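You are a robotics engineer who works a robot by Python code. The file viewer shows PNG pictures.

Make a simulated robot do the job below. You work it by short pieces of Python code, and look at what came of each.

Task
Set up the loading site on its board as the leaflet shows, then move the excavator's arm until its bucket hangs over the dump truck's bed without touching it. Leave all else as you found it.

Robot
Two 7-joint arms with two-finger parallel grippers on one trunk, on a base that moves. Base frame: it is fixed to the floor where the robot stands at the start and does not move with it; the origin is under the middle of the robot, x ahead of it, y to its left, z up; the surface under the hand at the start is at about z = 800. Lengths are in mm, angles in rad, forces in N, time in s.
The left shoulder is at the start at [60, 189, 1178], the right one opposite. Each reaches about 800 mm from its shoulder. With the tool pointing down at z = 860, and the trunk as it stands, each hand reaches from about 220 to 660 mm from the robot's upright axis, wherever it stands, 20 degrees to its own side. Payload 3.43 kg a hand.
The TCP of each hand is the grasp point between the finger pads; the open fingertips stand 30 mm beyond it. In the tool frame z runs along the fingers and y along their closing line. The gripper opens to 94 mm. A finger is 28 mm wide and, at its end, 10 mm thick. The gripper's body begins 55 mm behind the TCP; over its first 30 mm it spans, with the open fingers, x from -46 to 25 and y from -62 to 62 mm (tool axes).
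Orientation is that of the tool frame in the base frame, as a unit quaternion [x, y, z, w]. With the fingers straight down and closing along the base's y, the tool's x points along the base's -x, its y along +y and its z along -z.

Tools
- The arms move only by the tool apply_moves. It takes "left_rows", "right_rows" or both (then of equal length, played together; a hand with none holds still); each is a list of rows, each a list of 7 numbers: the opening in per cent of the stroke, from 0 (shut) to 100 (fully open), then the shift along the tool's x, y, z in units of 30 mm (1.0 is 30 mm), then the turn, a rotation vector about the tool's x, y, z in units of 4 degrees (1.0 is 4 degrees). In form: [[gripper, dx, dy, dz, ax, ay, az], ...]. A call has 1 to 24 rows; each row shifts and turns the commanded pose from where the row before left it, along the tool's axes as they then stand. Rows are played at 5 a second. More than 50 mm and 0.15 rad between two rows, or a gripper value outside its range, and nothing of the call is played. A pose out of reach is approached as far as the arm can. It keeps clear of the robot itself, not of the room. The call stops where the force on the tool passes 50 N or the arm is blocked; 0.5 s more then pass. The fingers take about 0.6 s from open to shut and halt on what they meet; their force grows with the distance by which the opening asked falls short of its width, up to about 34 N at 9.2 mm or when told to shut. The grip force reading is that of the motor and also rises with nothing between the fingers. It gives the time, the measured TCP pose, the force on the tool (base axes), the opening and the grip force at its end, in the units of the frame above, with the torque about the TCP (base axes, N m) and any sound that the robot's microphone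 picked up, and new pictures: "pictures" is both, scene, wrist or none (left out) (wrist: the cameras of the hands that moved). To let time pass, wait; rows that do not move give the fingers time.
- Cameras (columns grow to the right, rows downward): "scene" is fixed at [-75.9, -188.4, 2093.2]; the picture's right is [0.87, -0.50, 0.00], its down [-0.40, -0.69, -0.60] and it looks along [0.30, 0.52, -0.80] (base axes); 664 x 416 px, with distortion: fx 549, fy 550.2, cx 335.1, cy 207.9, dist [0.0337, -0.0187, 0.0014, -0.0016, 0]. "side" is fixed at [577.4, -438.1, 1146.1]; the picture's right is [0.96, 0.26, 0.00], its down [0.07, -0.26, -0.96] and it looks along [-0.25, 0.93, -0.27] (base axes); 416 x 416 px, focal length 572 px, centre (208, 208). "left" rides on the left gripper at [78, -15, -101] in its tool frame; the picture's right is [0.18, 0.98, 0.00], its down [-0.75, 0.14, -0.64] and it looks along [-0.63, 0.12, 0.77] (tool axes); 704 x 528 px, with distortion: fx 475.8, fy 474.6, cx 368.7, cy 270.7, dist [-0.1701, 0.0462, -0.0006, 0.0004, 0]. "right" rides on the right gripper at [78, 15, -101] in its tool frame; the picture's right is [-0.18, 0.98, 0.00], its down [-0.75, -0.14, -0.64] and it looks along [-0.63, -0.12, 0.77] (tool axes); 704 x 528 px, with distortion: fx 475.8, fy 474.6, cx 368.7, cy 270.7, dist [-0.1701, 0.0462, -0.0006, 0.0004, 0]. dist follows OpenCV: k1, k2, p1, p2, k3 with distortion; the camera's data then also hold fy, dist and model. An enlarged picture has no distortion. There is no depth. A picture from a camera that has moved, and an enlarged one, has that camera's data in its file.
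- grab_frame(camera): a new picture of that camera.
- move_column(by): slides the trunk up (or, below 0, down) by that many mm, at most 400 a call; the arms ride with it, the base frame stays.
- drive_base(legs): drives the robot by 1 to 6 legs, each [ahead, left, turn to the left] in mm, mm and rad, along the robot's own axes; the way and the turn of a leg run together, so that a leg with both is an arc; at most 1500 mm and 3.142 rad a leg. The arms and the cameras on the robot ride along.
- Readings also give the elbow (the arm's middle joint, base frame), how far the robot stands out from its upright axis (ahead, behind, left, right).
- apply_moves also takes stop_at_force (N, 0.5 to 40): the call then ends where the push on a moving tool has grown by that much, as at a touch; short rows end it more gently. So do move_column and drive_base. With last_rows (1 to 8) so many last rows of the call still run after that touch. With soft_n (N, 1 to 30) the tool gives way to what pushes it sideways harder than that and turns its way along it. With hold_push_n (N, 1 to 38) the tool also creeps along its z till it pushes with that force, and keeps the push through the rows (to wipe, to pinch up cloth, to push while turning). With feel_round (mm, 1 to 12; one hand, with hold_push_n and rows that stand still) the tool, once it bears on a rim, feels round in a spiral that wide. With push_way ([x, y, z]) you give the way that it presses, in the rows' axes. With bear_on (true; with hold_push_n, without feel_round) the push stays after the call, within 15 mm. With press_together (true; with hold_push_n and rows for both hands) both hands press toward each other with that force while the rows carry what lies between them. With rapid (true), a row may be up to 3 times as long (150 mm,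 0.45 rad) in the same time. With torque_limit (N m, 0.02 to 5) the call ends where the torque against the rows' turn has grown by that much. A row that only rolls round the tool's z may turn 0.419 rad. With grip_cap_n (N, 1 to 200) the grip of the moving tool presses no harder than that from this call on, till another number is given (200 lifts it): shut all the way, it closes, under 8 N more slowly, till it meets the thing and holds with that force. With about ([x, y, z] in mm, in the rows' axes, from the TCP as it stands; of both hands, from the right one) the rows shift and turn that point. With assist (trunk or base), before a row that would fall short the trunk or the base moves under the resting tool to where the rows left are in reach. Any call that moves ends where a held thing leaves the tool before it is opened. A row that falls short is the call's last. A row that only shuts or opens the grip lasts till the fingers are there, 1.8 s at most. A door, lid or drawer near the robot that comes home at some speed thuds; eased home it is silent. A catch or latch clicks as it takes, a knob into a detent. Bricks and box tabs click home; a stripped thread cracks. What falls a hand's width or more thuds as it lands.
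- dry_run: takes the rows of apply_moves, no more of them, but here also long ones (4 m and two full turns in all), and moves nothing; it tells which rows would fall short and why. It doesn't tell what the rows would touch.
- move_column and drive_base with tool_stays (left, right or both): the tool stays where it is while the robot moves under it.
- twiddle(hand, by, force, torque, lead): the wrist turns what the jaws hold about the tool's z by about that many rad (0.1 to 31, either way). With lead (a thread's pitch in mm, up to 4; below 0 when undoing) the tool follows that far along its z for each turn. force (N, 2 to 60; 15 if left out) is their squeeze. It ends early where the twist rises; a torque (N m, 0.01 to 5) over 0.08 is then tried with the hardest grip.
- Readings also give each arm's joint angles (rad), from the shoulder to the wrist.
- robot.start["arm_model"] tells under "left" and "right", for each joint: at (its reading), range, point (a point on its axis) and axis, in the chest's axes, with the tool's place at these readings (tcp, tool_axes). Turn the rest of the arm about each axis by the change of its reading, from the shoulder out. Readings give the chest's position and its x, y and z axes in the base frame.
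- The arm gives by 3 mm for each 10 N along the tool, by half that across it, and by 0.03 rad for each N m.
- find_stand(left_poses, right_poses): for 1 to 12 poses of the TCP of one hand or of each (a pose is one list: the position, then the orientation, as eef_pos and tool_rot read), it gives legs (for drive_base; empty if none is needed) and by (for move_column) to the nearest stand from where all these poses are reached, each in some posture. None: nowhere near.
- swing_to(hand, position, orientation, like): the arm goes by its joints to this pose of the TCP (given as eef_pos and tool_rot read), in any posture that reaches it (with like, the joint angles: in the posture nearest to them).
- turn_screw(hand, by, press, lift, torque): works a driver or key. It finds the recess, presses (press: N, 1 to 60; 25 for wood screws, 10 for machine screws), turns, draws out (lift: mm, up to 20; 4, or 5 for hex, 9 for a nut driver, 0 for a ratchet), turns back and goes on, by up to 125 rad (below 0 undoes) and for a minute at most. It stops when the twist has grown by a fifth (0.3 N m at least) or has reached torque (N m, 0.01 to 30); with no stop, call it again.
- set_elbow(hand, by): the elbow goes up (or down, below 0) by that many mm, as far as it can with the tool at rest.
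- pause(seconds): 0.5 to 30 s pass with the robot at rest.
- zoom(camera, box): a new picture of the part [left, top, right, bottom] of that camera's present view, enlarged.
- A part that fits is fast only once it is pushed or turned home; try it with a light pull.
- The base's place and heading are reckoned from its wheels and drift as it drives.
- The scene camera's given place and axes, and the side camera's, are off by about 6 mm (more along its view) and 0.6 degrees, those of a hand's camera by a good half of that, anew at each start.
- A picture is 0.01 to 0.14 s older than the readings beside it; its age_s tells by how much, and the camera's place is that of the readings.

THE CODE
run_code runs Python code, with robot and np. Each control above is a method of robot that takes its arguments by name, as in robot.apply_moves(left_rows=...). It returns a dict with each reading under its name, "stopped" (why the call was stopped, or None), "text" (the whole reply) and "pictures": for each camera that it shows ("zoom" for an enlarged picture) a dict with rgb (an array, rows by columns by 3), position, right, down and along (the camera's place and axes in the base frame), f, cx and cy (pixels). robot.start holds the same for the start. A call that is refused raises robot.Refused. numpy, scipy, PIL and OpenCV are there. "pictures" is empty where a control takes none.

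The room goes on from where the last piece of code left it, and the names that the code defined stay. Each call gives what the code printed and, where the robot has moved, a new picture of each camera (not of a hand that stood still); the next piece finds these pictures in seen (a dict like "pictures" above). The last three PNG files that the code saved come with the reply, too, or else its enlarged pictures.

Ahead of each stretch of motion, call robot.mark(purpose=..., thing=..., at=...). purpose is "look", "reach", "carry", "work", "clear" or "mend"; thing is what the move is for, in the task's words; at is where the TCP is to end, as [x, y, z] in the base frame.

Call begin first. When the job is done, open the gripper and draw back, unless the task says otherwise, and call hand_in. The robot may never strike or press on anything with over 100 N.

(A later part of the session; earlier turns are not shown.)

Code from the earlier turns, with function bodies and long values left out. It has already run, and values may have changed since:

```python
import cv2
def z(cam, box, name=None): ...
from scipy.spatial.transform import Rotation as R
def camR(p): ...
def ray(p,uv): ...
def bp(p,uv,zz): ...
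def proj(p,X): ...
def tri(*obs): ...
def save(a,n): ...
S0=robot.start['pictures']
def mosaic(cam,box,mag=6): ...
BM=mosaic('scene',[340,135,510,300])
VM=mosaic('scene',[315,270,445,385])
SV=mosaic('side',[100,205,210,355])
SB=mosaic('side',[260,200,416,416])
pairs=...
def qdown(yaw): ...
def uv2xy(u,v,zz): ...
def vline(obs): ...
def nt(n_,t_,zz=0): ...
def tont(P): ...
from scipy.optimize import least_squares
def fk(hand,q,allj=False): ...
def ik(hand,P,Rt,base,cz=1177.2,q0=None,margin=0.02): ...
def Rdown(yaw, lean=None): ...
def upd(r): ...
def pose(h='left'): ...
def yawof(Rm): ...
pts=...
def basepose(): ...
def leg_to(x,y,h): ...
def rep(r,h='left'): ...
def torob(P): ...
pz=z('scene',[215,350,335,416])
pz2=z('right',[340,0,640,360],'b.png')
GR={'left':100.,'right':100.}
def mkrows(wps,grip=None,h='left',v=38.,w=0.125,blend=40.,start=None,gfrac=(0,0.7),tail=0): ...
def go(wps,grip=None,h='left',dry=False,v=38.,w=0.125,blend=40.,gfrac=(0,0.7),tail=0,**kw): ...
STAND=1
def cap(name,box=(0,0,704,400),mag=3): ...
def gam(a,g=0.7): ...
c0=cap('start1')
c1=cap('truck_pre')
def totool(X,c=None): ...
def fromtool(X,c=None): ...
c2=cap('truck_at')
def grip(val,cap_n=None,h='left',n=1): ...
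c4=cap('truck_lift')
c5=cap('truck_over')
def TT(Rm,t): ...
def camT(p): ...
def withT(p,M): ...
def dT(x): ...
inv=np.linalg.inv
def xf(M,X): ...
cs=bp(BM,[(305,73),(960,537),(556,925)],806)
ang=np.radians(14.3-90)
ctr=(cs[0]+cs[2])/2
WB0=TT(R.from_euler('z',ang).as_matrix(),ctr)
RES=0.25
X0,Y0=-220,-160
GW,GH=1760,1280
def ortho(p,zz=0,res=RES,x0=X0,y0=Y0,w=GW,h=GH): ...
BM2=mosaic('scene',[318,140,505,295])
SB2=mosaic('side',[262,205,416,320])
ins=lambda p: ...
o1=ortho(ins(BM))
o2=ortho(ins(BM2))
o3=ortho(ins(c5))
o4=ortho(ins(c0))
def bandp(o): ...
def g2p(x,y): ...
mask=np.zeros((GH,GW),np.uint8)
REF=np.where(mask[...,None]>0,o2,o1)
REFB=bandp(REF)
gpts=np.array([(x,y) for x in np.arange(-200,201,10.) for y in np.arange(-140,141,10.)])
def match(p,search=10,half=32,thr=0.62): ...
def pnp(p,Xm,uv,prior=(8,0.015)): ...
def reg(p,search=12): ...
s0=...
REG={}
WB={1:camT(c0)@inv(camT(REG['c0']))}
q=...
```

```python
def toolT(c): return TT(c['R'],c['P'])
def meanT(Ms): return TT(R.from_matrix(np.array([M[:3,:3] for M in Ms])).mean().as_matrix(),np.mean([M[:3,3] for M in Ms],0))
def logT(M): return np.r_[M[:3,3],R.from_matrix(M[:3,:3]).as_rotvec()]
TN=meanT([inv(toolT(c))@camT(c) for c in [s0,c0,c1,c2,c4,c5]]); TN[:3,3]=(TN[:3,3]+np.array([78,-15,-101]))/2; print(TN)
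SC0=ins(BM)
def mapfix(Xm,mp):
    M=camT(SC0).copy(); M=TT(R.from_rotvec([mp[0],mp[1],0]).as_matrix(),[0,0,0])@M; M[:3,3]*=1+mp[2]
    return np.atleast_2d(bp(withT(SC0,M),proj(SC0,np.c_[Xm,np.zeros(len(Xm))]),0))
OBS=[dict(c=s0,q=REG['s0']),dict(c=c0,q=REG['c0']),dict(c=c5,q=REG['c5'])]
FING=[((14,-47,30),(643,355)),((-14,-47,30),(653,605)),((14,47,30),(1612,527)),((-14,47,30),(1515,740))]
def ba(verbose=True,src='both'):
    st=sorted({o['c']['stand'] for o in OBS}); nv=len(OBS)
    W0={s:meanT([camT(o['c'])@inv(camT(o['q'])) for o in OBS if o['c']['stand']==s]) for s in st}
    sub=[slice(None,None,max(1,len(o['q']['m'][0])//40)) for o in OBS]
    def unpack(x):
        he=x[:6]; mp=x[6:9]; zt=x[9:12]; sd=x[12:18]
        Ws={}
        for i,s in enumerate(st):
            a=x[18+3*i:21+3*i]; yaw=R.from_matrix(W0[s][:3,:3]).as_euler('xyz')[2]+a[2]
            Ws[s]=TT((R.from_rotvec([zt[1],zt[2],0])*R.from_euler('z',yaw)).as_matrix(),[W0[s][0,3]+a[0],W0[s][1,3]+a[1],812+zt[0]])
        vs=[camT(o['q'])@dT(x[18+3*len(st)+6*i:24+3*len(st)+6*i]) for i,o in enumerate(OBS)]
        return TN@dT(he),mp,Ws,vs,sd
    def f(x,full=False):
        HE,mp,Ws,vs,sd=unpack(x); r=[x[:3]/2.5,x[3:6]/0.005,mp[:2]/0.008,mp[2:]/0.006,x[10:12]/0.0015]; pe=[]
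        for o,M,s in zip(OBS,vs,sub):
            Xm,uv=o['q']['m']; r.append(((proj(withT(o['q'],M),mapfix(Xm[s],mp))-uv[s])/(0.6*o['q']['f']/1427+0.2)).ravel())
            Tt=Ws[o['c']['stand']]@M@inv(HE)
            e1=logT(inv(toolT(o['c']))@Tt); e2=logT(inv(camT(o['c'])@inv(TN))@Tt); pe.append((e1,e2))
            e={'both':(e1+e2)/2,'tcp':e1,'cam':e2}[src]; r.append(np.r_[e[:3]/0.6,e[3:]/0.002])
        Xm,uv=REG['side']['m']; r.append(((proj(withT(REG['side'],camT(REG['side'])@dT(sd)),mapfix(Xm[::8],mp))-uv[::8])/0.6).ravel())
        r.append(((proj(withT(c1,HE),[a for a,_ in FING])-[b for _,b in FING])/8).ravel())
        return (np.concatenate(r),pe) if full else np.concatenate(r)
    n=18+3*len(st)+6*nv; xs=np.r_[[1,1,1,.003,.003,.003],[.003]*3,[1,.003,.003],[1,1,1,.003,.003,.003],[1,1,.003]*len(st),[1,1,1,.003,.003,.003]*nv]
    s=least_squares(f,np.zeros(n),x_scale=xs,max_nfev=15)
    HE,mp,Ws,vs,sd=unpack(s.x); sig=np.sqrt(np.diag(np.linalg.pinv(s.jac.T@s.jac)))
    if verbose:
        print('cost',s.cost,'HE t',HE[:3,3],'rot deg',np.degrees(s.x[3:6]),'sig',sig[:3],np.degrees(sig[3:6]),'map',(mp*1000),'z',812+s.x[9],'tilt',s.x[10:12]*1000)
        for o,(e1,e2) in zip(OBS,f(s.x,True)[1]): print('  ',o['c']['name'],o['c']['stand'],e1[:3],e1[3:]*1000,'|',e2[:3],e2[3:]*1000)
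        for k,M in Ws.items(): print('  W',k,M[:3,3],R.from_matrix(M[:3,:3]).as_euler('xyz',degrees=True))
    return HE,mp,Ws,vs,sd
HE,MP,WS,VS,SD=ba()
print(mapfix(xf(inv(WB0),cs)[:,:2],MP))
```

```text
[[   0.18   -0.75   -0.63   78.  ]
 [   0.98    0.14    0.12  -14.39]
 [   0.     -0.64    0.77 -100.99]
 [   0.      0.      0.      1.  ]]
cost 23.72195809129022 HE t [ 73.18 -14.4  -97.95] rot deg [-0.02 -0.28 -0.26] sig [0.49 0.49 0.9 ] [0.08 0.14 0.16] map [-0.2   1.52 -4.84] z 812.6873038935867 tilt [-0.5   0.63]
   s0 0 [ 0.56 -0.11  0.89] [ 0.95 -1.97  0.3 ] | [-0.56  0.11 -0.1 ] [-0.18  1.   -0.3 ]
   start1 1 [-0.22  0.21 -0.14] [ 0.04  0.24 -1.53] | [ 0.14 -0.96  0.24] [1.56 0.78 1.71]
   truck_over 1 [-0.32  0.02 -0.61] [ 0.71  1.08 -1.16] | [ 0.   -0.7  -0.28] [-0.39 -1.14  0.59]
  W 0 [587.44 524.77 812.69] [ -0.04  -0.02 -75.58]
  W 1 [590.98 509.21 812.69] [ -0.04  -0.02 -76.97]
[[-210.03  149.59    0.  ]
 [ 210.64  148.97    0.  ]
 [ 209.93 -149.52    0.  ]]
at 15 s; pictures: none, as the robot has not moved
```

```python
def commit():
    global SC0,REF,REFB,SIDE_T
    M=TT(R.from_rotvec([MP[0],MP[1],0]).as_matrix(),[0,0,0])@camT(SC0); M[:3,3]*=1+MP[2]
    for o,Mv in zip(OBS,VS):
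        q=withT(o['q'],Mv); q['m']=(mapfix(o['q']['m'][0],MP)[:,:2],o['q']['m'][1]); o['q']=q
    q=withT(REG['side'],camT(REG['side'])@dT(SD)); q['m']=(mapfix(REG['side']['m'][0],MP)[:,:2],REG['side']['m'][1]); REG['side']=q
    SC0=withT(SC0,M); SIDE_T=camT(q)
    REF=np.where(mask[...,None]>0,ortho(withT(BM2,M)),ortho(withT(BM,M))); REFB=bandp(REF)
commit()
def sc(p): return withT(p,camT(SC0))
def sd_(p): return withT(p,SIDE_T)
peg0=np.array([(37,38),(121,38),(163,38),(247,38),(289,38),(373,38),(415,38),(499,38),(63,152),(121,152),(192,152),(289,152),(534,134),(644,134),(570,183),(634,183),(638,404),(638,433),(43,394),(72,394),(123,459),(172,459),(217,459),(265,459),(311,459),(359,459)])*2.5
peg0=np.c_[X0+peg0[:,0]*RES,Y0+(GH-1-peg0[:,1])*RES]*0.995+[1.2,-1.8]
PN=['f1a','f1b','f2a','f2b','f3a','f3b','f4a','f4b','fra','frb','cva','cvb','caa','cab','sta','stb','lRa','lRb','lLa','lLb','b1a','b1b','b2a','b2b','b3a','b3b']
def pegsil(xy,rad=3,hh=7.5,ch=1.3,z0=0):
    a=np.linspace(0,2*np.pi,24,endpoint=False); cs_=np.c_[np.cos(a),np.sin(a)]
    return np.vstack([np.c_[xy+cs_*r_,np.full(24,z0+z_)] for r_,z_ in[(rad,0),(rad,hh-ch),(rad-ch,hh)]])
def blob(p,xy,z0=0):
    uv=proj(p,pegsil(xy,z0=z0)); c=uv.mean(0); rr=int(np.ptp(uv,axis=0).max()*1.1)+3
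    i,j=int(c[0]),int(c[1]); H,W=p['rgb'].shape[:2]
    if i<rr or j<rr or i>=W-rr or j>=H-rr: return None
    k=4; w=cv2.resize(p['rgb'][j-rr:j+rr+1,i-rr:i+rr+1],None,fx=k,fy=k,interpolation=cv2.INTER_CUBIC).astype(float)
    s=w[...,0]-w[...,2]; bg=np.median(s); mk=(s<0.33*bg).astype(np.uint8)
    mk=cv2.morphologyEx(mk,cv2.MORPH_OPEN,cv2.getStructuringElement(cv2.MORPH_ELLIPSE,(rr|1,rr|1)))
    n,lab,stt,cen=cv2.connectedComponentsWithStats(mk)
    if n<2 or bg<8: return None
    b=1+np.argmin(np.linalg.norm(cen[1:]-rr*k,axis=1)); A=cv2.contourArea(cv2.convexHull(uv.astype(np.float32)))
    ratio=stt[b,4]/k/k/A
    if not 0.6<ratio<1.5: return None
    return (cen[b]+0.5)/k-0.5+[i-rr,j-rr],ratio
def silc(p,xy,**kw):
    mm=cv2.moments(cv2.convexHull(proj(p,pegsil(xy,**kw)).astype(np.float32))); return np.array([mm['m10'],mm['m01']])/mm['m00']
def pegfrom(p,xy,**kw):
    b=blob(p,xy)
    if b is None: return None
    for _ in range(3): xy=xy+(bp(p,b[0],3.7)-bp(p,silc(p,xy,**kw),3.7))[:2]
    return xy,round(b[1],2)
PEG={}
for nm,xy in zip(PN,peg0):
    res=[(k,pegfrom(p,xy)) for k,p in [('BM',sc(BM)),('BM2',sc(BM2)),('side',sd_(SB2)),('c0',OBS[1]['q']),('c5',OBS[2]['q'])]]
    res=[(k,v) for k,v in res if v is not None]
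    PEG[nm]=np.mean([v[0] for k,v in res if k.startswith('BM')],0)
    print(nm,*[f"{k}:{v[0].round(1)}({v[1]})" for k,v in res])
for k,(a,b) in pairs.items():
    if 'k_' in k or 'corner' in k: print(k,*tri((sc(BM),a),(sd_(SB),b)))
```

```text
f1a BM:[-194.2  132.4](0.69) side:[-191.1  131.6](0.66) c5:[-194.   132.4](0.84)
f1b BM:[-142.1  132.5](0.71)
f2a BM:[-116.   132.6](0.7)
f2b BM:[-63.9 132.6](0.7)
f3a BM:[-37.9 132.7](0.71)
f3b BM:[ 14.2 132.7](0.71) BM2:[ 14.2 132.9](0.72)
f4a BM:[ 40.3 132.7](0.71) BM2:[ 40.2 132.8](0.71)
f4b BM:[ 92.4 132.8](0.71) BM2:[ 92.4 132.8](0.72)
fra BM:[-178.    62.3](0.71) side:[-176.9   62.2](0.79)
frb BM:[-141.9   62.3](0.71) side:[-141.    62.3](0.85)
cva BM:[-97.9  62.3](0.71) side:[-96.8  62.3](0.86) c5:[-97.7  62.3](0.93)
cvb BM:[-37.7  62.5](0.72) BM2:[-37.7  62.5](0.67) side:[-37.1  62.5](0.86)
caa BM:[114.5  72.7](0.72) BM2:[114.5  72.7](0.73)
cab BM:[182.6  72.8](0.74) BM2:[182.6  72.8](0.73)
sta BM:[136.6  42.6](0.72) BM2:[136.6  42.6](0.73)
stb BM:[176.7  42.7](0.73) BM2:[176.7  42.7](0.73)
lRa BM:[179.  -94.7](0.72) BM2:[179.  -94.6](0.73) side:[179.5 -94.4](0.85) c0:[178.5 -94.6](0.87)
lRb BM:[ 179.  -112.7](0.72) BM2:[ 179.  -112.6](0.72) side:[ 179.6 -112.5](0.86) c0:[ 178.5 -112.5](0.88)
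lLa BM2:[-190.6  -88.1](0.71) side:[-180.5  -87.9](1.43)
lLb BM2:[-172.6  -88.2](0.71)
b1a BM2:[-140.6 -128.2](0.72) side:[-139.8 -127.9](0.85)
b1b BM2:[-110.5 -128.1](0.69) side:[-109.9 -127.9](0.84)
b2a BM2:[ -82.5 -128. ](0.72) side:[ -81.9 -127.8](0.84) c5:[ -82.5 -127.3](0.93)
b2b BM2:[ -52.5 -128. ](0.72) side:[ -51.8 -127.8](0.85) c5:[ -52.5 -127.2](0.93)
b3a BM2:[ -24.4 -128. ](0.71) side:[ -23.9 -127.7](0.85)
b3b BM:[   5.7 -127.9](0.69) BM2:[   5.7 -128. ](0.73) side:[   6.2 -127.7](0.85)
Yk_nl [ 26.99 -93.48   3.64] [0.2, 0.2]
Yk_fl [ 26.93 -29.58   3.81] [0.1, 0.1]
Yk_fr [123.31 -29.38   4.39] [0.0, 0.0]
Yk_nr [122.62 -93.28   4.21] [0.7, 0.7]
Gk_fl [-88.86  11.02   3.87] [0.4, 0.4]
Gk_fr [-2.79 11.24  4.21] [0.5, 0.5]
Gk_nr [ -2.8  -54.53   3.63] [0.3, 0.3]
corner_nr [ 209.58 -148.98   -1.46] [0.2, 0.2]
at 15 s; pictures: none, as the robot has not moved
```

```python
def measT(c): return meanT([toolT(c),camT(c)@inv(TN)])
def inw(c): return withT(c,measT(c)@HE)      # picture with the corrected mount, in the odometry frame
def intool(c): return withT(c,HE)
def tob(X): return xf(inv(WS[STAND]),X)
X1=tri((inw(c1),(883,18)),(inw(c2),np.array(proj(c2,bp(dict(seen['left'],position=c2['position'],right=c2['right'],down=c2['down'],along=c2['along']),(273,59),845)))))
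def raw2m(c,uv):
    rw=dict(S0['left'],position=c['position'],right=c['right'],down=c['down'],along=c['along']); return proj(c,np.array(c['position'])+ray(rw,uv)*100)
print(X1, tri((inw(c1),(1408,135)),(inw(c2),raw2m(c2,(563,117)))))
save(gam(np.vstack([c2['rgb'][0:450,700:1800],c5['rgb'][0:450,700:1800]]),0.55),'a.png')
Tb=camT(OBS[2]['q'])@inv(HE); print('tool in board',Tb[:3,3],yawof(Tb[:3,:3]),Tb[:3,2])
```

```text
(array([217.3 , 341.81, 849.18]), [0.2, 0.2]) (array([258.26, 373.76, 853.31]), [0.1, 0.1])
tool in board [-58.1  -21.07  80.42] -178.58676976480768 [ 0.  0. -1.]
at 15 s; pictures: a.png
```

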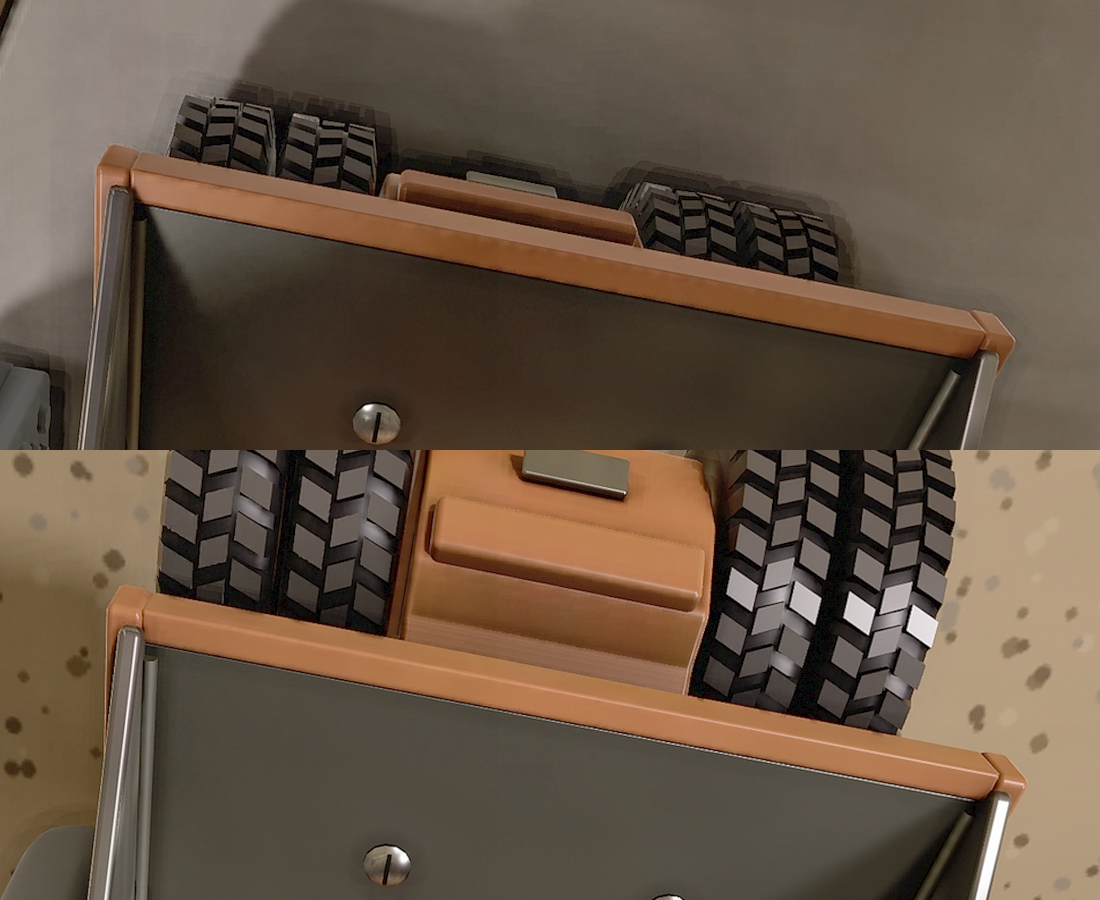

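```python
for zz in [-15,-16,-17]: print(zz,bp(intool(c5),[(817,140),(1720,318)],zz).round(1).tolist(),bp(intool(c2),[(807,147),(1712,331)],zz).round(1).tolist())
print('tyre tangent',bp(intool(c2),[(885,97),(1530,218)],19.5))
# scene view of the start pose, in the board frame: hubs and bed corners
for zz in [-15+15.5]: h_=bp(sc(VM),np.array([(195,460),(378,530)])/1.5,zz); print(h_)
b_=bp(sc(VM),np.array([(127,375),(197,220)])/1.5,851-812.7); print(b_)
d_=(h_[1]-h_[0])[:2]; wb=np.linalg.norm(d_); d_/=wb; print('wheelbase',wb,'mid from bed rear',(h_.mean(0)-b_.mean(0))[:2]@d_)
print(tri((sc(VM),np.array((195,460))/1.5),(sd_(SV),np.array((212,523))/1.3)),tri((sc(VM),np.array((127,375))/1.5),(sd_(SV),np.array((180,313))/1.3)))
```

```text
-15 [[48.6, -26.5, -15.0], [48.7, 26.1, -15.0]] [[48.2, -27.0, -15.0], [47.8, 26.0, -15.0]]
-16 [[48.9, -26.4, -16.0], [49.0, 25.6, -16.0]] [[48.5, -26.9, -16.0], [48.2, 25.5, -16.0]]
-17 [[49.2, -26.2, -17.0], [49.2, 25.1, -17.0]] [[48.8, -26.7, -17.0], [48.5, 25.0, -17.0]]
tyre tangent [[ 42.46 -26.67  19.5 ]
 [ 43.13  24.48  19.5 ]]
[[  99.07 -393.73    0.5 ]
 [ 149.69 -372.03    0.5 ]]
[[  80.61 -401.95   38.3 ]
 [  59.9  -354.72   38.3 ]]
wheelbase 55.07493640613508 mid from bed rear 47.95236923889893
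(array([  98.65, -393.3 ,   -0.68]), [0.0, 0.0]) (array([  80.21, -401.45,   37.43]), [0.2, 0.2])
at 15 s; pictures: none, as the robot has not moved
```

```python
def goB(Tb,wps,grip=None,h='left',v=38.,w=0.125,blend=40.,gfrac=(0,0.7),tail=0,check=True,**kw):
    rows=mkrows(wps,grip,h,v,w,blend,start=(Tb[:3,3],Tb[:3,:3]),gfrac=gfrac,tail=tail)
    if check:
        d=robot.dry_run(**{h+'_rows':rows})
        if 'fall short' in d['text']: print(d['text']); raise RuntimeError('would fall short')
    P0,R0=pose(h)
    r=upd(robot.apply_moves(**{h+'_rows':rows},**kw)); GR[h]=rows[-1][0]
    rep(r,h); Tn=Tb@inv(TT(R0,P0))@TT(pose(h)[1],pose(h)[0]); print('    now (dead reckoned, board)',Tn[:3,3],'rows',len(rows))
    return Tn
def mark(purpose,thing,Pb): robot.mark(purpose=purpose,thing=thing,at=[round(float(a),1) for a in xf(WS[STAND],Pb)])
mark('carry','dump truck',(-46.5,-21.9,38.3))
Tb=goB(Tb,[((-40,-21.9,68),Rdown(180)),((-40.5,-21.9,51),None),((-45,-21.9,43.5),None),((-46.5,-21.9,38.5),None)],v=6,blend=5,stop_at_force=6)
c6=cap('truck_down')
p=z('side',[300,185,390,275]); save(cv2.resize(gam(p['rgb'],0.7),None,fx=2,fy=2,interpolation=cv2.INTER_CUBIC),'a.png')
m=mosaic('scene',[360,165,440,235]); save(cv2.resize(gam(m['rgb'],0.6),None,fx=2,fy=2,interpolation=cv2.INTER_CUBIC),'b.png')
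```

```text
t 18.0 stop None | P [559.4 550.1 852. ] nt [691.96 369.78] yaw 103.07 z-ax [0.0, -0.0, -1.0] | F [0.5, 0.9, 0.2] M [0.03, -0.04, 0.01] | open 56.8 19.6
    ["left joints allow a turn about the tool's z of: [4.538, -1.396]"]
    now (dead reckoned, board) [-47.22 -21.56  39.93] rows 11
at 18 s; pictures: scene, left, side, a.png, b.png
```

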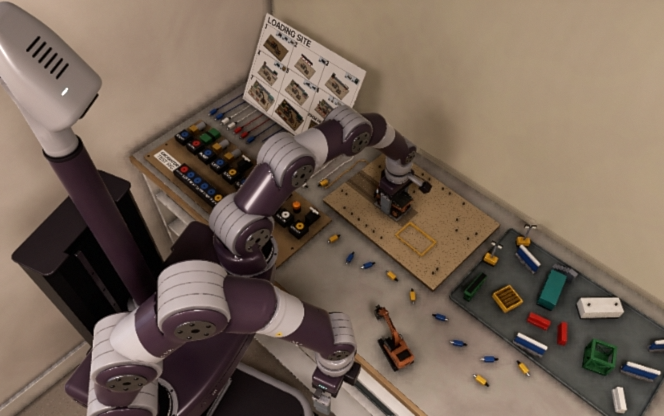

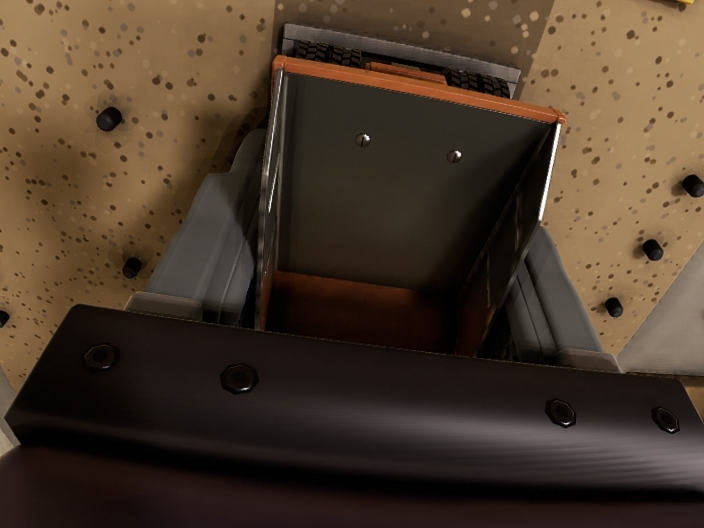

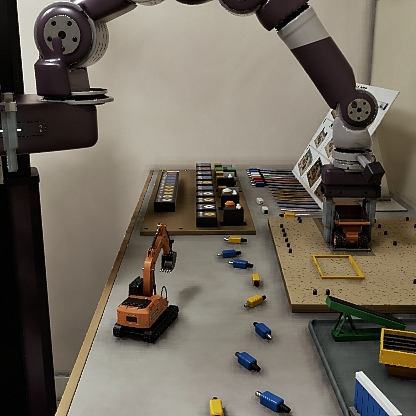

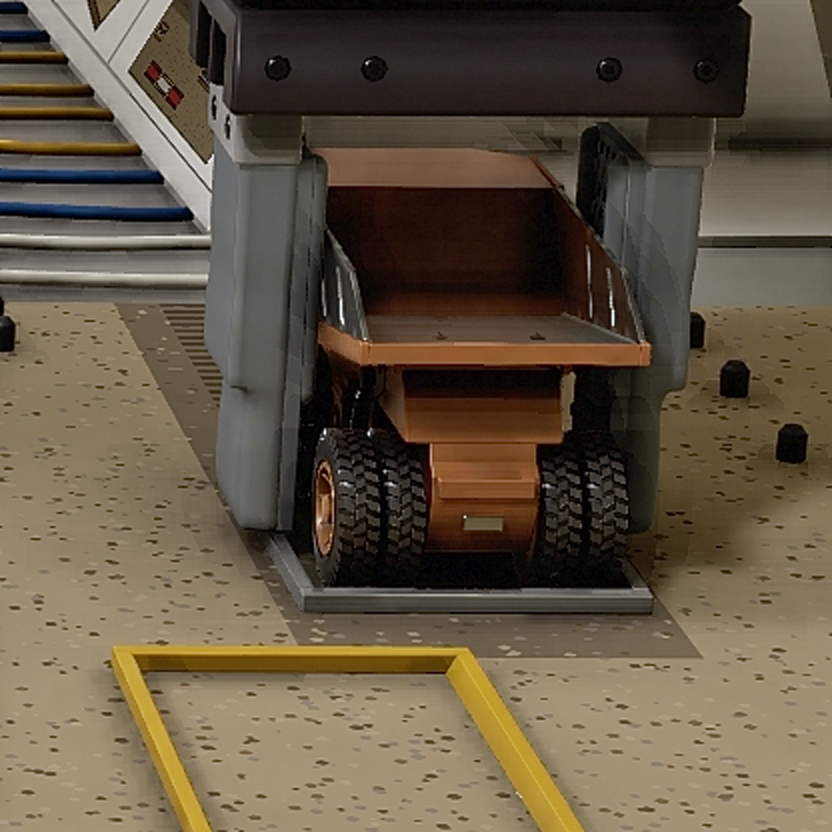

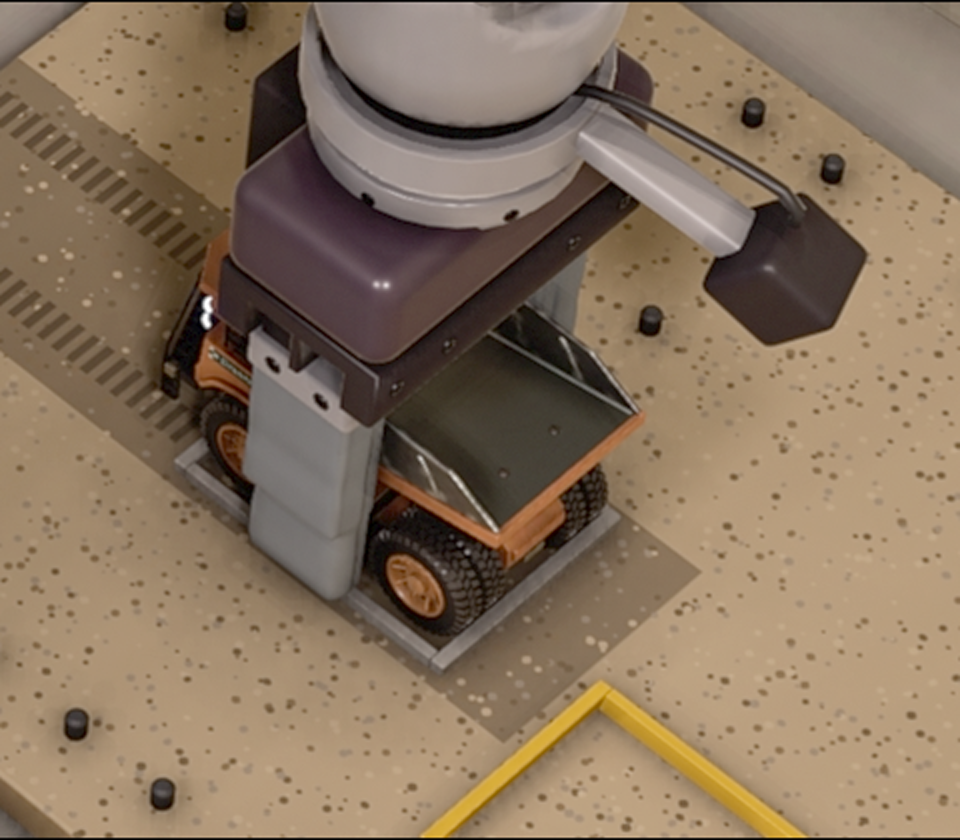

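```python
def loc(c,guess=None,search=6,add=True):
    Tg=inv(WS[c['stand']])@measT(c) if guess is None else guess
    q=reg(withT(c,Tg@HE),search)
    if q is None or len(q['m'][0])<12: print('no match'); return None
    if add: OBS.append(dict(c=c,q=q))
    Tb=camT(q)@inv(HE); c['Tb']=Tb; c['q']=q
    print('loc',c['name'],len(q['m'][0]),round(q['e'],2),'tool',Tb[:3,3],'yaw',round(yawof(Tb[:3,:3]),2),'z-ax',Tb[:3,2].round(3).tolist(),'| guess off',Tb[:3,3]-Tg[:3,3]); return Tb
Tb=loc(c6)
for k,(u,v) in pts.items():
    X,e=tri((sc(VM),np.array(u)/1.5),(sd_(SV),np.array(v)/1.3)); print(k,xf(WS[1],X),e)
EX=mosaic('scene',[365,295,425,380]); EXS=mosaic('side',[105,215,190,350])
save(cv2.resize(gam(EX['rgb'],0.5),None,fx=2.2,fy=2.2,interpolation=cv2.INTER_CUBIC),'a.png')
save(cv2.resize(gam(EXS['rgb'],0.5),None,fx=1.5,fy=1.5,interpolation=cv2.INTER_CUBIC),'b.png')
```

```text
loc truck_down 52 0.67 tool [-45.93 -21.03  37.64] yaw 179.98 z-ax [-0.0, -0.002, -1.0] | guess off [ 0.6   0.33 -0.64]
boom peak [316.28 252.67 919.21] [1.5, 1.5]
teeth L [308.93 255.81 847.07] [0.2, 0.2]
teeth R [324.73 255.16 847.54] [0.2, 0.2]
bed rear L [217.99 340.56 850.43] [0.2, 0.2]
body rear R [334.71 143.25 835.41] [0.1, 0.1]
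body rear L [294.43 145.15 839.11] [3.4, 3.4]
hatch RR [328.55 145.22 845.54] [0.6, 0.6]
hatch RL [296.94 147.55 845.05] [0.1, 0.1]
cab RL [293.13 181.3  855.62] [0.2, 0.2]
canopy FL [274.98 264.14 860.74] [0.9, 0.9]
at 18 s; pictures: a.png, b.png
```

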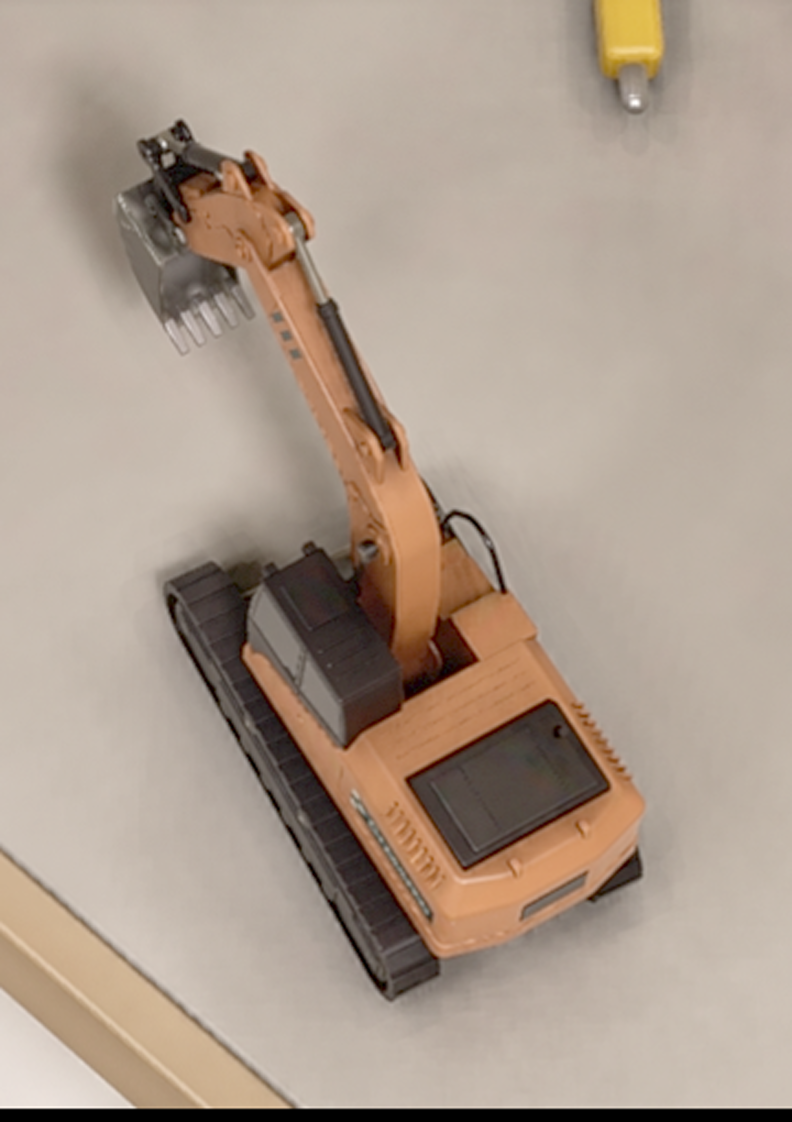

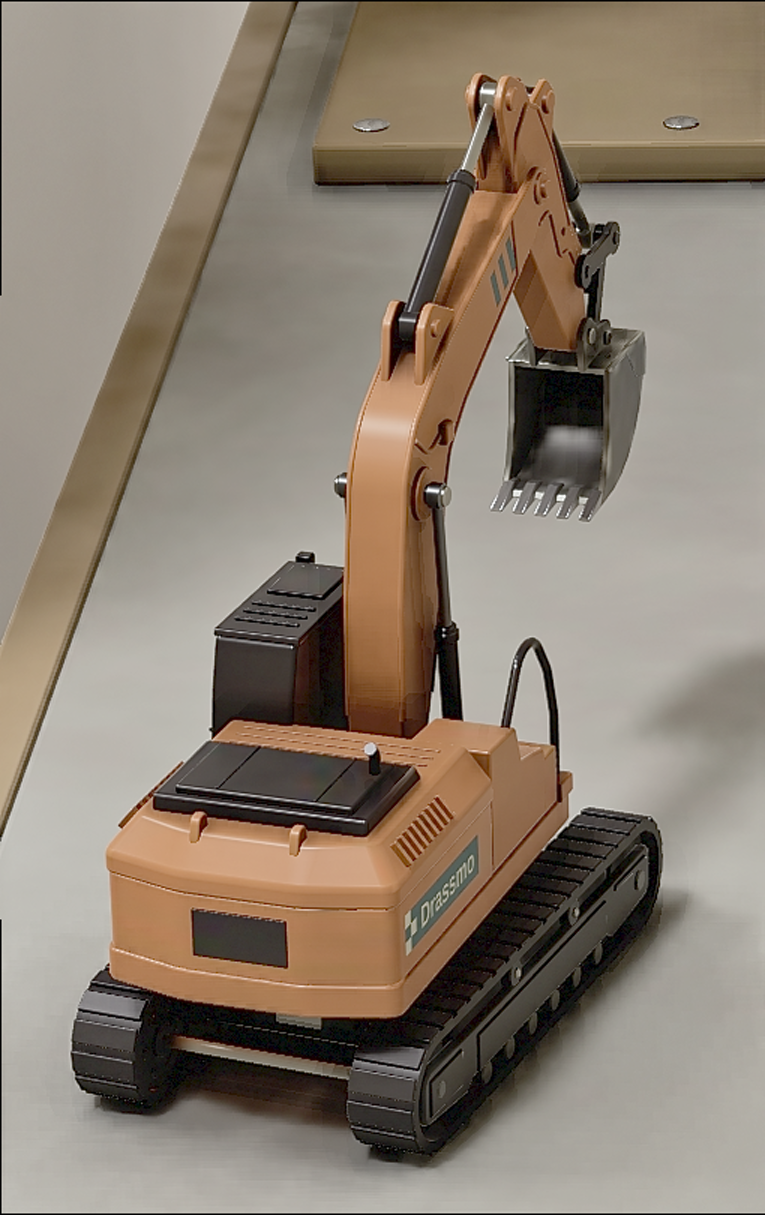

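```python
e1=sc(EX); e2=sd_(EXS)
def W(X): return xf(WS[STAND],X)
print('track ends scene',W(bp(e1,np.array([(165,588),(215,565),(390,998),(438,977),(640,880)])/2.2,-7)))
print('track ends side',W(bp(e2,np.array([(72,1060),(145,1068),(348,1105),(420,1112),(662,865)])/1.5,-7)))
for k,(u,v) in {'boom cyl pin R':((437,520),(447,494)),'boom cyl pin L':((367,548),(336,484)),'stick cyl foot':((388,440),(408,325)),'stick top pin':((296,225),(487,92)),'handrail top':((465,514),(535,640)),'cab FL':((262,582),(287,563)),'cab RL':((345,712),(216,630)),'body RL':((435,910),(107,850)),'body RR':((645,800),(400,890)),'hatchRL':((465,868),(153,797)),'hatchRR':((610,782),(368,822)),'exhaust':((558,728),(371,748))}.items():
    X,e=tri((e1,np.array(u)/2.2),(e2,np.array(v)/1.5)); print(k,W(X),e)
```

```text
track ends scene [[292.59 231.83 806.01]
 [303.22 230.76 806.01]
 [283.46 144.92 806.06]
 [293.18 143.6  806.06]
 [335.43 139.33 806.03]]
track ends side [[284.61 143.91 806.06]
 [295.4  144.23 806.06]
 [326.52 141.19 806.04]
 [336.76 141.75 806.03]
 [345.88 223.35 805.99]]
boom cyl pin R [322.55 195.5  873.78] [1.0, 1.0]
boom cyl pin L [306.95 196.38 874.38] [0.8, 0.8]
stick cyl foot [315.19 204.53 896.31] [0.3, 0.3]
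stick top pin [316.23 238.19 921.52] [0.3, 0.3]
handrail top [334.43 200.56 850.81] [0.1, 0.1]
cab FL [293.65 207.24 856.04] [0.1, 0.1]
cab RL [292.97 179.47 856.37] [0.8, 0.8]
body RL [290.54 145.7  837.8 ] [0.1, 0.1]
body RR [334.49 142.64 838.43] [0.1, 0.1]
hatchRL [297.14 147.07 845.87] [0.1, 0.1]
hatchRR [328.63 146.64 845.93] [0.1, 0.1]
exhaust [324.87 158.26 851.29] [0.2, 0.2]
at 18 s; pictures: none, as the robot has not moved
```

```python
robot.mark(purpose='clear',thing='dump truck',at=[559,550,930])
r=grip(76)
Rex=Rdown(88.5,(88.5,10))
robot.mark(purpose='reach',thing='excavator',at=[313.4,166,851])
P,Rm=pose()
r=go([(P+[0,0,85],Rm),((385,185,965),Rex),((313.2,158,897),Rex)],v=40,blend=35)
c7=cap('exc_pre'); save(gam(c7['rgb'][:1100,400:1800]),'a.png')
m=mosaic('scene',[360,165,440,235]); save(cv2.resize(gam(m['rgb'],0.6),None,fx=1.6,fy=1.6,interpolation=cv2.INTER_CUBIC),'b.png')
```

```text
t 18.6 stop None | P [559.7 550.5 851.6] nt [692.36 370.08] yaw 103.07 z-ax [0.0, -0.0, -1.0] | F [0.7, -0.3, -1.0] M [-0.01, 0.01, -0.02] | open 71.1 0.0
    ["left joints allow a turn about the tool's z of: [4.538, -1.396]"]
t 22.5 stop None | P [312.5 156.1 896.3] nt [343.86  61.52] yaw 88.3 z-ax [0.007, 0.173, -0.985] | F [0.0, -0.4, 0.3] M [0.01, -0.01, 0.02] | open 71.1 0.0
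    ["left joints allow a turn about the tool's z of: [5.585, -0.349]"]
    err [-0.7 -1.9 -0.7] rows 17
at 22 s; pictures: scene, left, side, a.png, b.png
```

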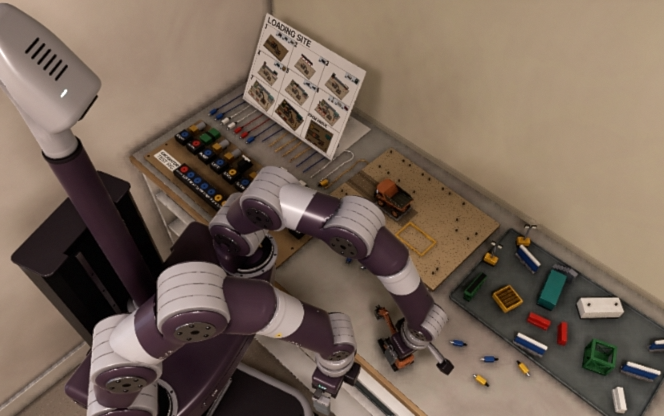

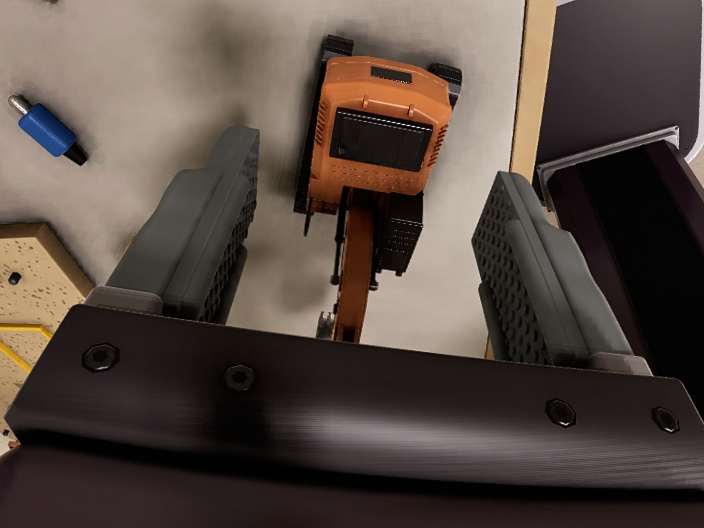

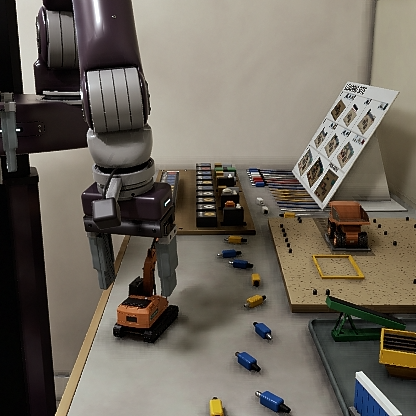

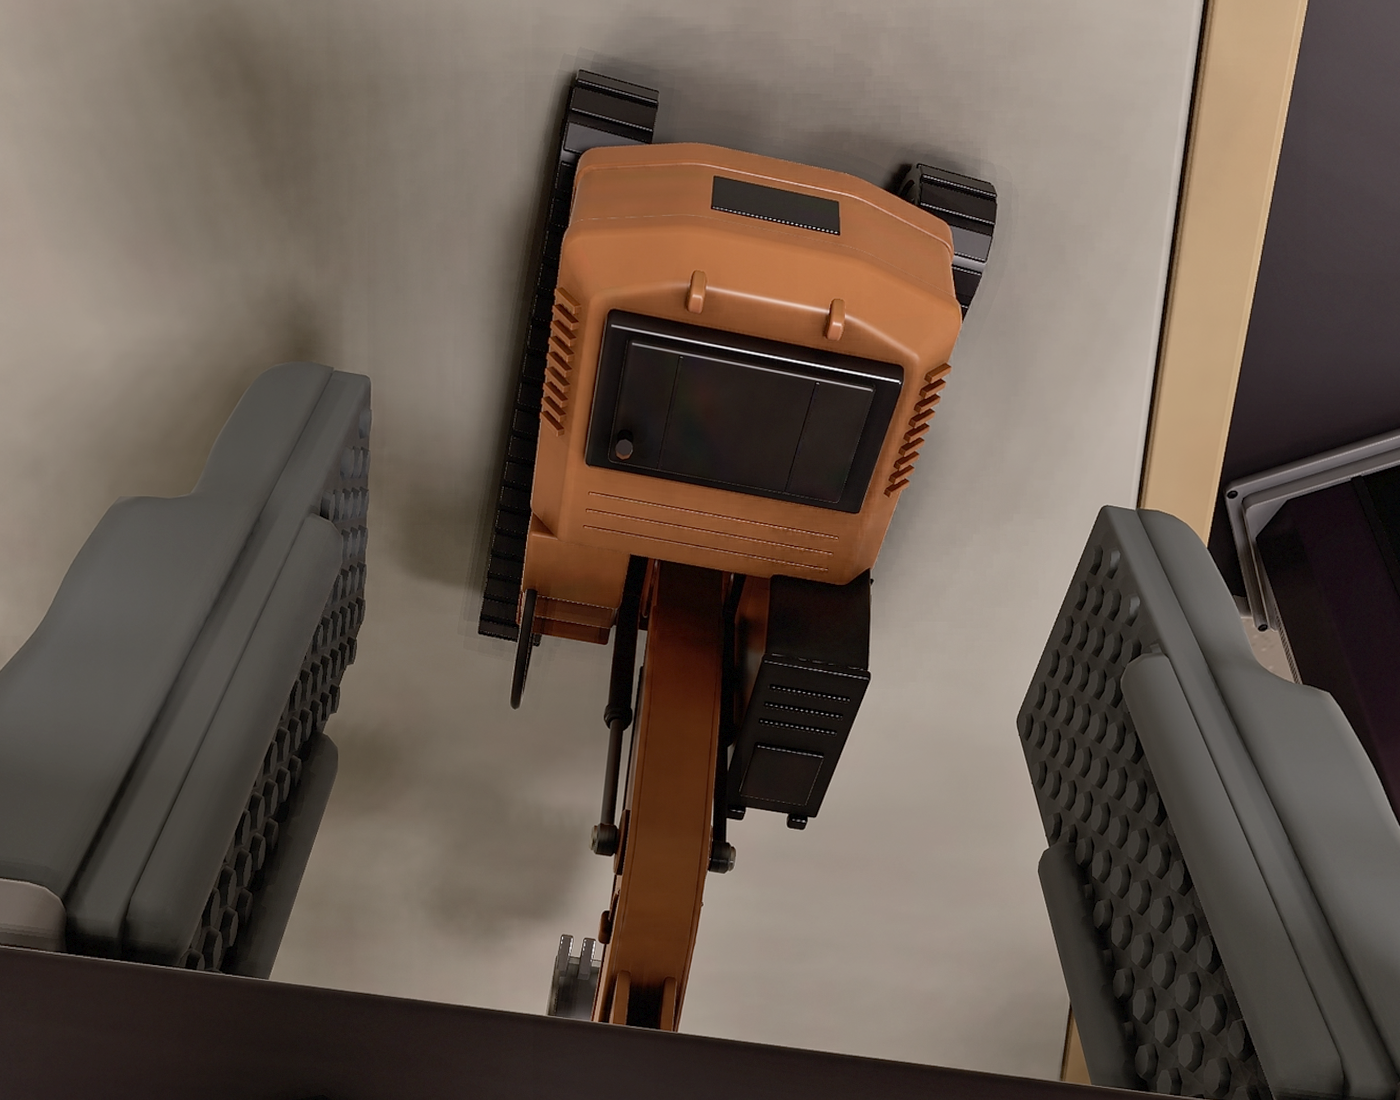

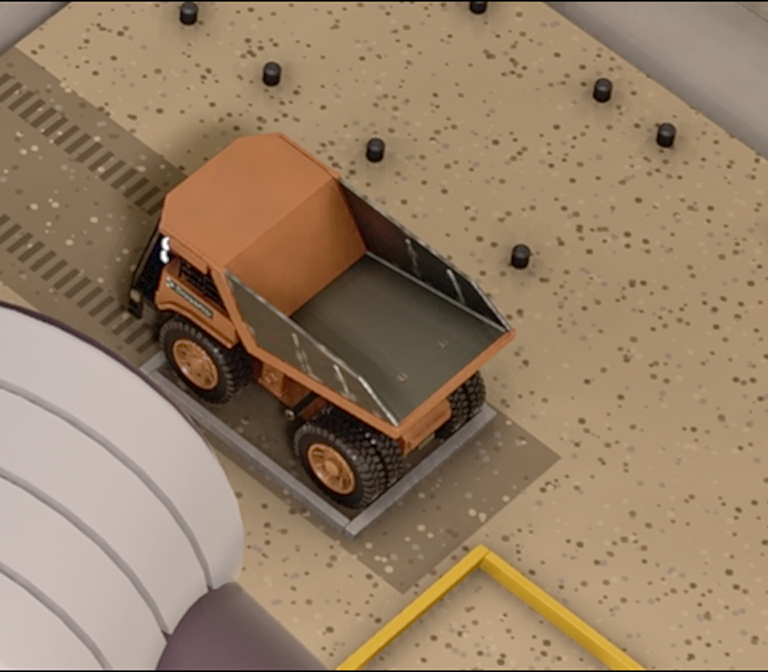

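```python
w7=inw(c7); off=np.array([400,0])
H_=bp(w7,np.array([(610,315),(903,372),(585,462),(860,513)])+off,846.3); print('hatch',H_, np.degrees(np.arctan2(*(H_[0]-H_[1])[1::-1])),np.degrees(np.arctan2(*(H_[2]-H_[3])[1::-1])))
print('tracks',bp(w7,np.array([(578,70),(658,92),(918,164),(997,183)])+off,800.5),bp(w7,np.array([(479,633),(563,150),(515,420)])+off,815))
print('body',bp(w7,np.array([(565,237),(962,318)])+off,838), bp(w7,np.array([(598,840),(728,858)])+off,874))
Tb7=loc(c7)
pbz=z('left',[520,0,704,260]); save(gam(pbz['rgb'],0.5),'a.png')
```

```text
hatch [[328.18 147.44 846.3 ]
 [296.93 148.57 846.3 ]
 [329.13 166.07 846.3 ]
 [297.09 167.36 846.3 ]] -2.0655366174909484 -2.3001358231346467
tracks [[336.39 143.26 800.5 ]
 [326.5  144.19 800.5 ]
 [293.04 147.37 800.5 ]
 [282.57 148.02 800.5 ]] [[343.75 224.52 815.  ]
 [336.44 146.3  815.  ]
 [340.12 184.15 815.  ]]
body [[333.94 144.33 838.  ]
 [290.62 146.06 838.  ]] [[322.05 198.82 874.  ]
 [306.43 199.08 874.  ]]
no match
at 22 s; pictures: a.png
```

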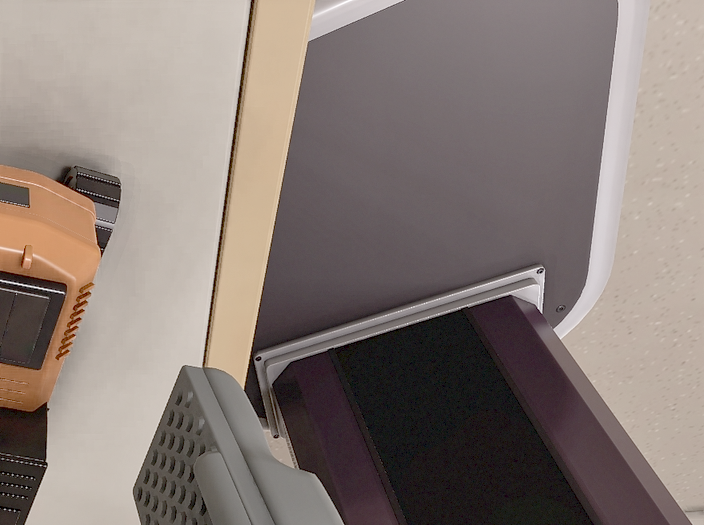

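```python
def scw(p): return withT(p,WS[STAND]@camT(SC0))
hb=withT(pbz,measT(c7)@HE); sb=scw(pz)
X,e=tri((hb,(258,358)),(sb,(88,205))); print('screw FL',torob(X),e); zt=X[2]
print('screw FR',torob(bp(hb,(540,270),zt)))
for dz in [-5,-30]:
    print('right edge',torob(bp(hb,[(648,5),(632,120),(615,255),(600,295),(560,338),(312,12),(345,0)],zt+dz))[:,:2].round().tolist())
    print('left edge',torob(bp(sb,[(138,108),(300,185),(455,257),(505,305),(538,385)],zt+dz))[:,:2].round().tolist())
for zz in [0,50,100,150]: print('shelf',zz,[tont(x)[0].round() for x in bp(sb,[(245,2),(540,275)],zz)])
print('table edge',[tont(x).round() for x in bp(hb,[(312,5),(280,200),(247,385)],796)])
rb=withT(pz2,camT(pz2))
for zz in [0,50,100,150]: print('shelf right cam',zz,[tont(x).round() for x in bp(rb,[(283,0),(210,365)],zz)])
print('table edge right cam',[tont(x).round() for x in bp(rb,[(483,0),(283,505)],796)])
```

```text
screw FL [[-89.8  127.56 251.57]] [0.3, 0.3]
screw FR [[ -89.55 -130.34  251.57]]
right edge [[122.0, -191.0], [31.0, -192.0], [-103.0, -194.0], [-147.0, -186.0], [-188.0, -155.0], [219.0, 36.0], [217.0, 12.0]]
left edge [[-95.0, 195.0], [21.0, 195.0], [128.0, 196.0], [168.0, 183.0], [207.0, 149.0]]
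right edge [[108.0, -204.0], [14.0, -204.0], [-125.0, -206.0], [-169.0, -198.0], [-212.0, -166.0], [209.0, 32.0], [207.0, 7.0]]
left edge [[-104.0, 202.0], [14.0, 202.0], [122.0, 203.0], [164.0, 190.0], [203.0, 155.0]]
shelf 0 [np.float64(322.0), np.float64(323.0)]
shelf 50 [np.float64(311.0), np.float64(312.0)]
shelf 100 [np.float64(300.0), np.float64(301.0)]
shelf 150 [np.float64(289.0), np.float64(290.0)]
table edge [array([277.,  35.]), array([277.,  74.]), array([277., 127.])]
shelf right cam 0 [array([317.,  50.]), array([ 312., -658.])]
shelf right cam 50 [array([309.,  56.]), array([ 304., -621.])]
shelf right cam 100 [array([301.,  61.]), array([ 296., -585.])]
shelf right cam 150 [array([292.,  67.]), array([ 288., -548.])]
table edge right cam [array([280., 149.]), array([ 269., -210.])]
at 22 s; pictures: none, as the robot has not moved
```

```python
Rex=Rdown(87.9,(87.9,10))
robot.mark(purpose='reach',thing='excavator',at=[313.2,166,851])
Tm=measT(c7)
Tn=goB(Tm,[((313.2,166,851),Rex)],grip=62,v=22)
c8=cap('exc_at')
p=z('side',[100,235,200,345]); save(cv2.resize(gam(p['rgb'],0.55),None,fx=2,fy=2,interpolation=cv2.INTER_CUBIC),'a.png')
```

```text
t 24.1 stop None | P [313.7 167.8 852.2] nt [348.31  72.4 ] yaw 87.99 z-ax [-0.004, 0.179, -0.984] | F [0.1, 0.3, -0.7] M [-0.02, 0.03, -0.01] | open 58.4 0.0
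    ["left joints allow a turn about the tool's z of: [5.585, -0.349]"]
    now (dead reckoned, board) [314.36 167.93 851.9 ] rows 5
at 24 s; pictures: scene, left, side, a.png
```

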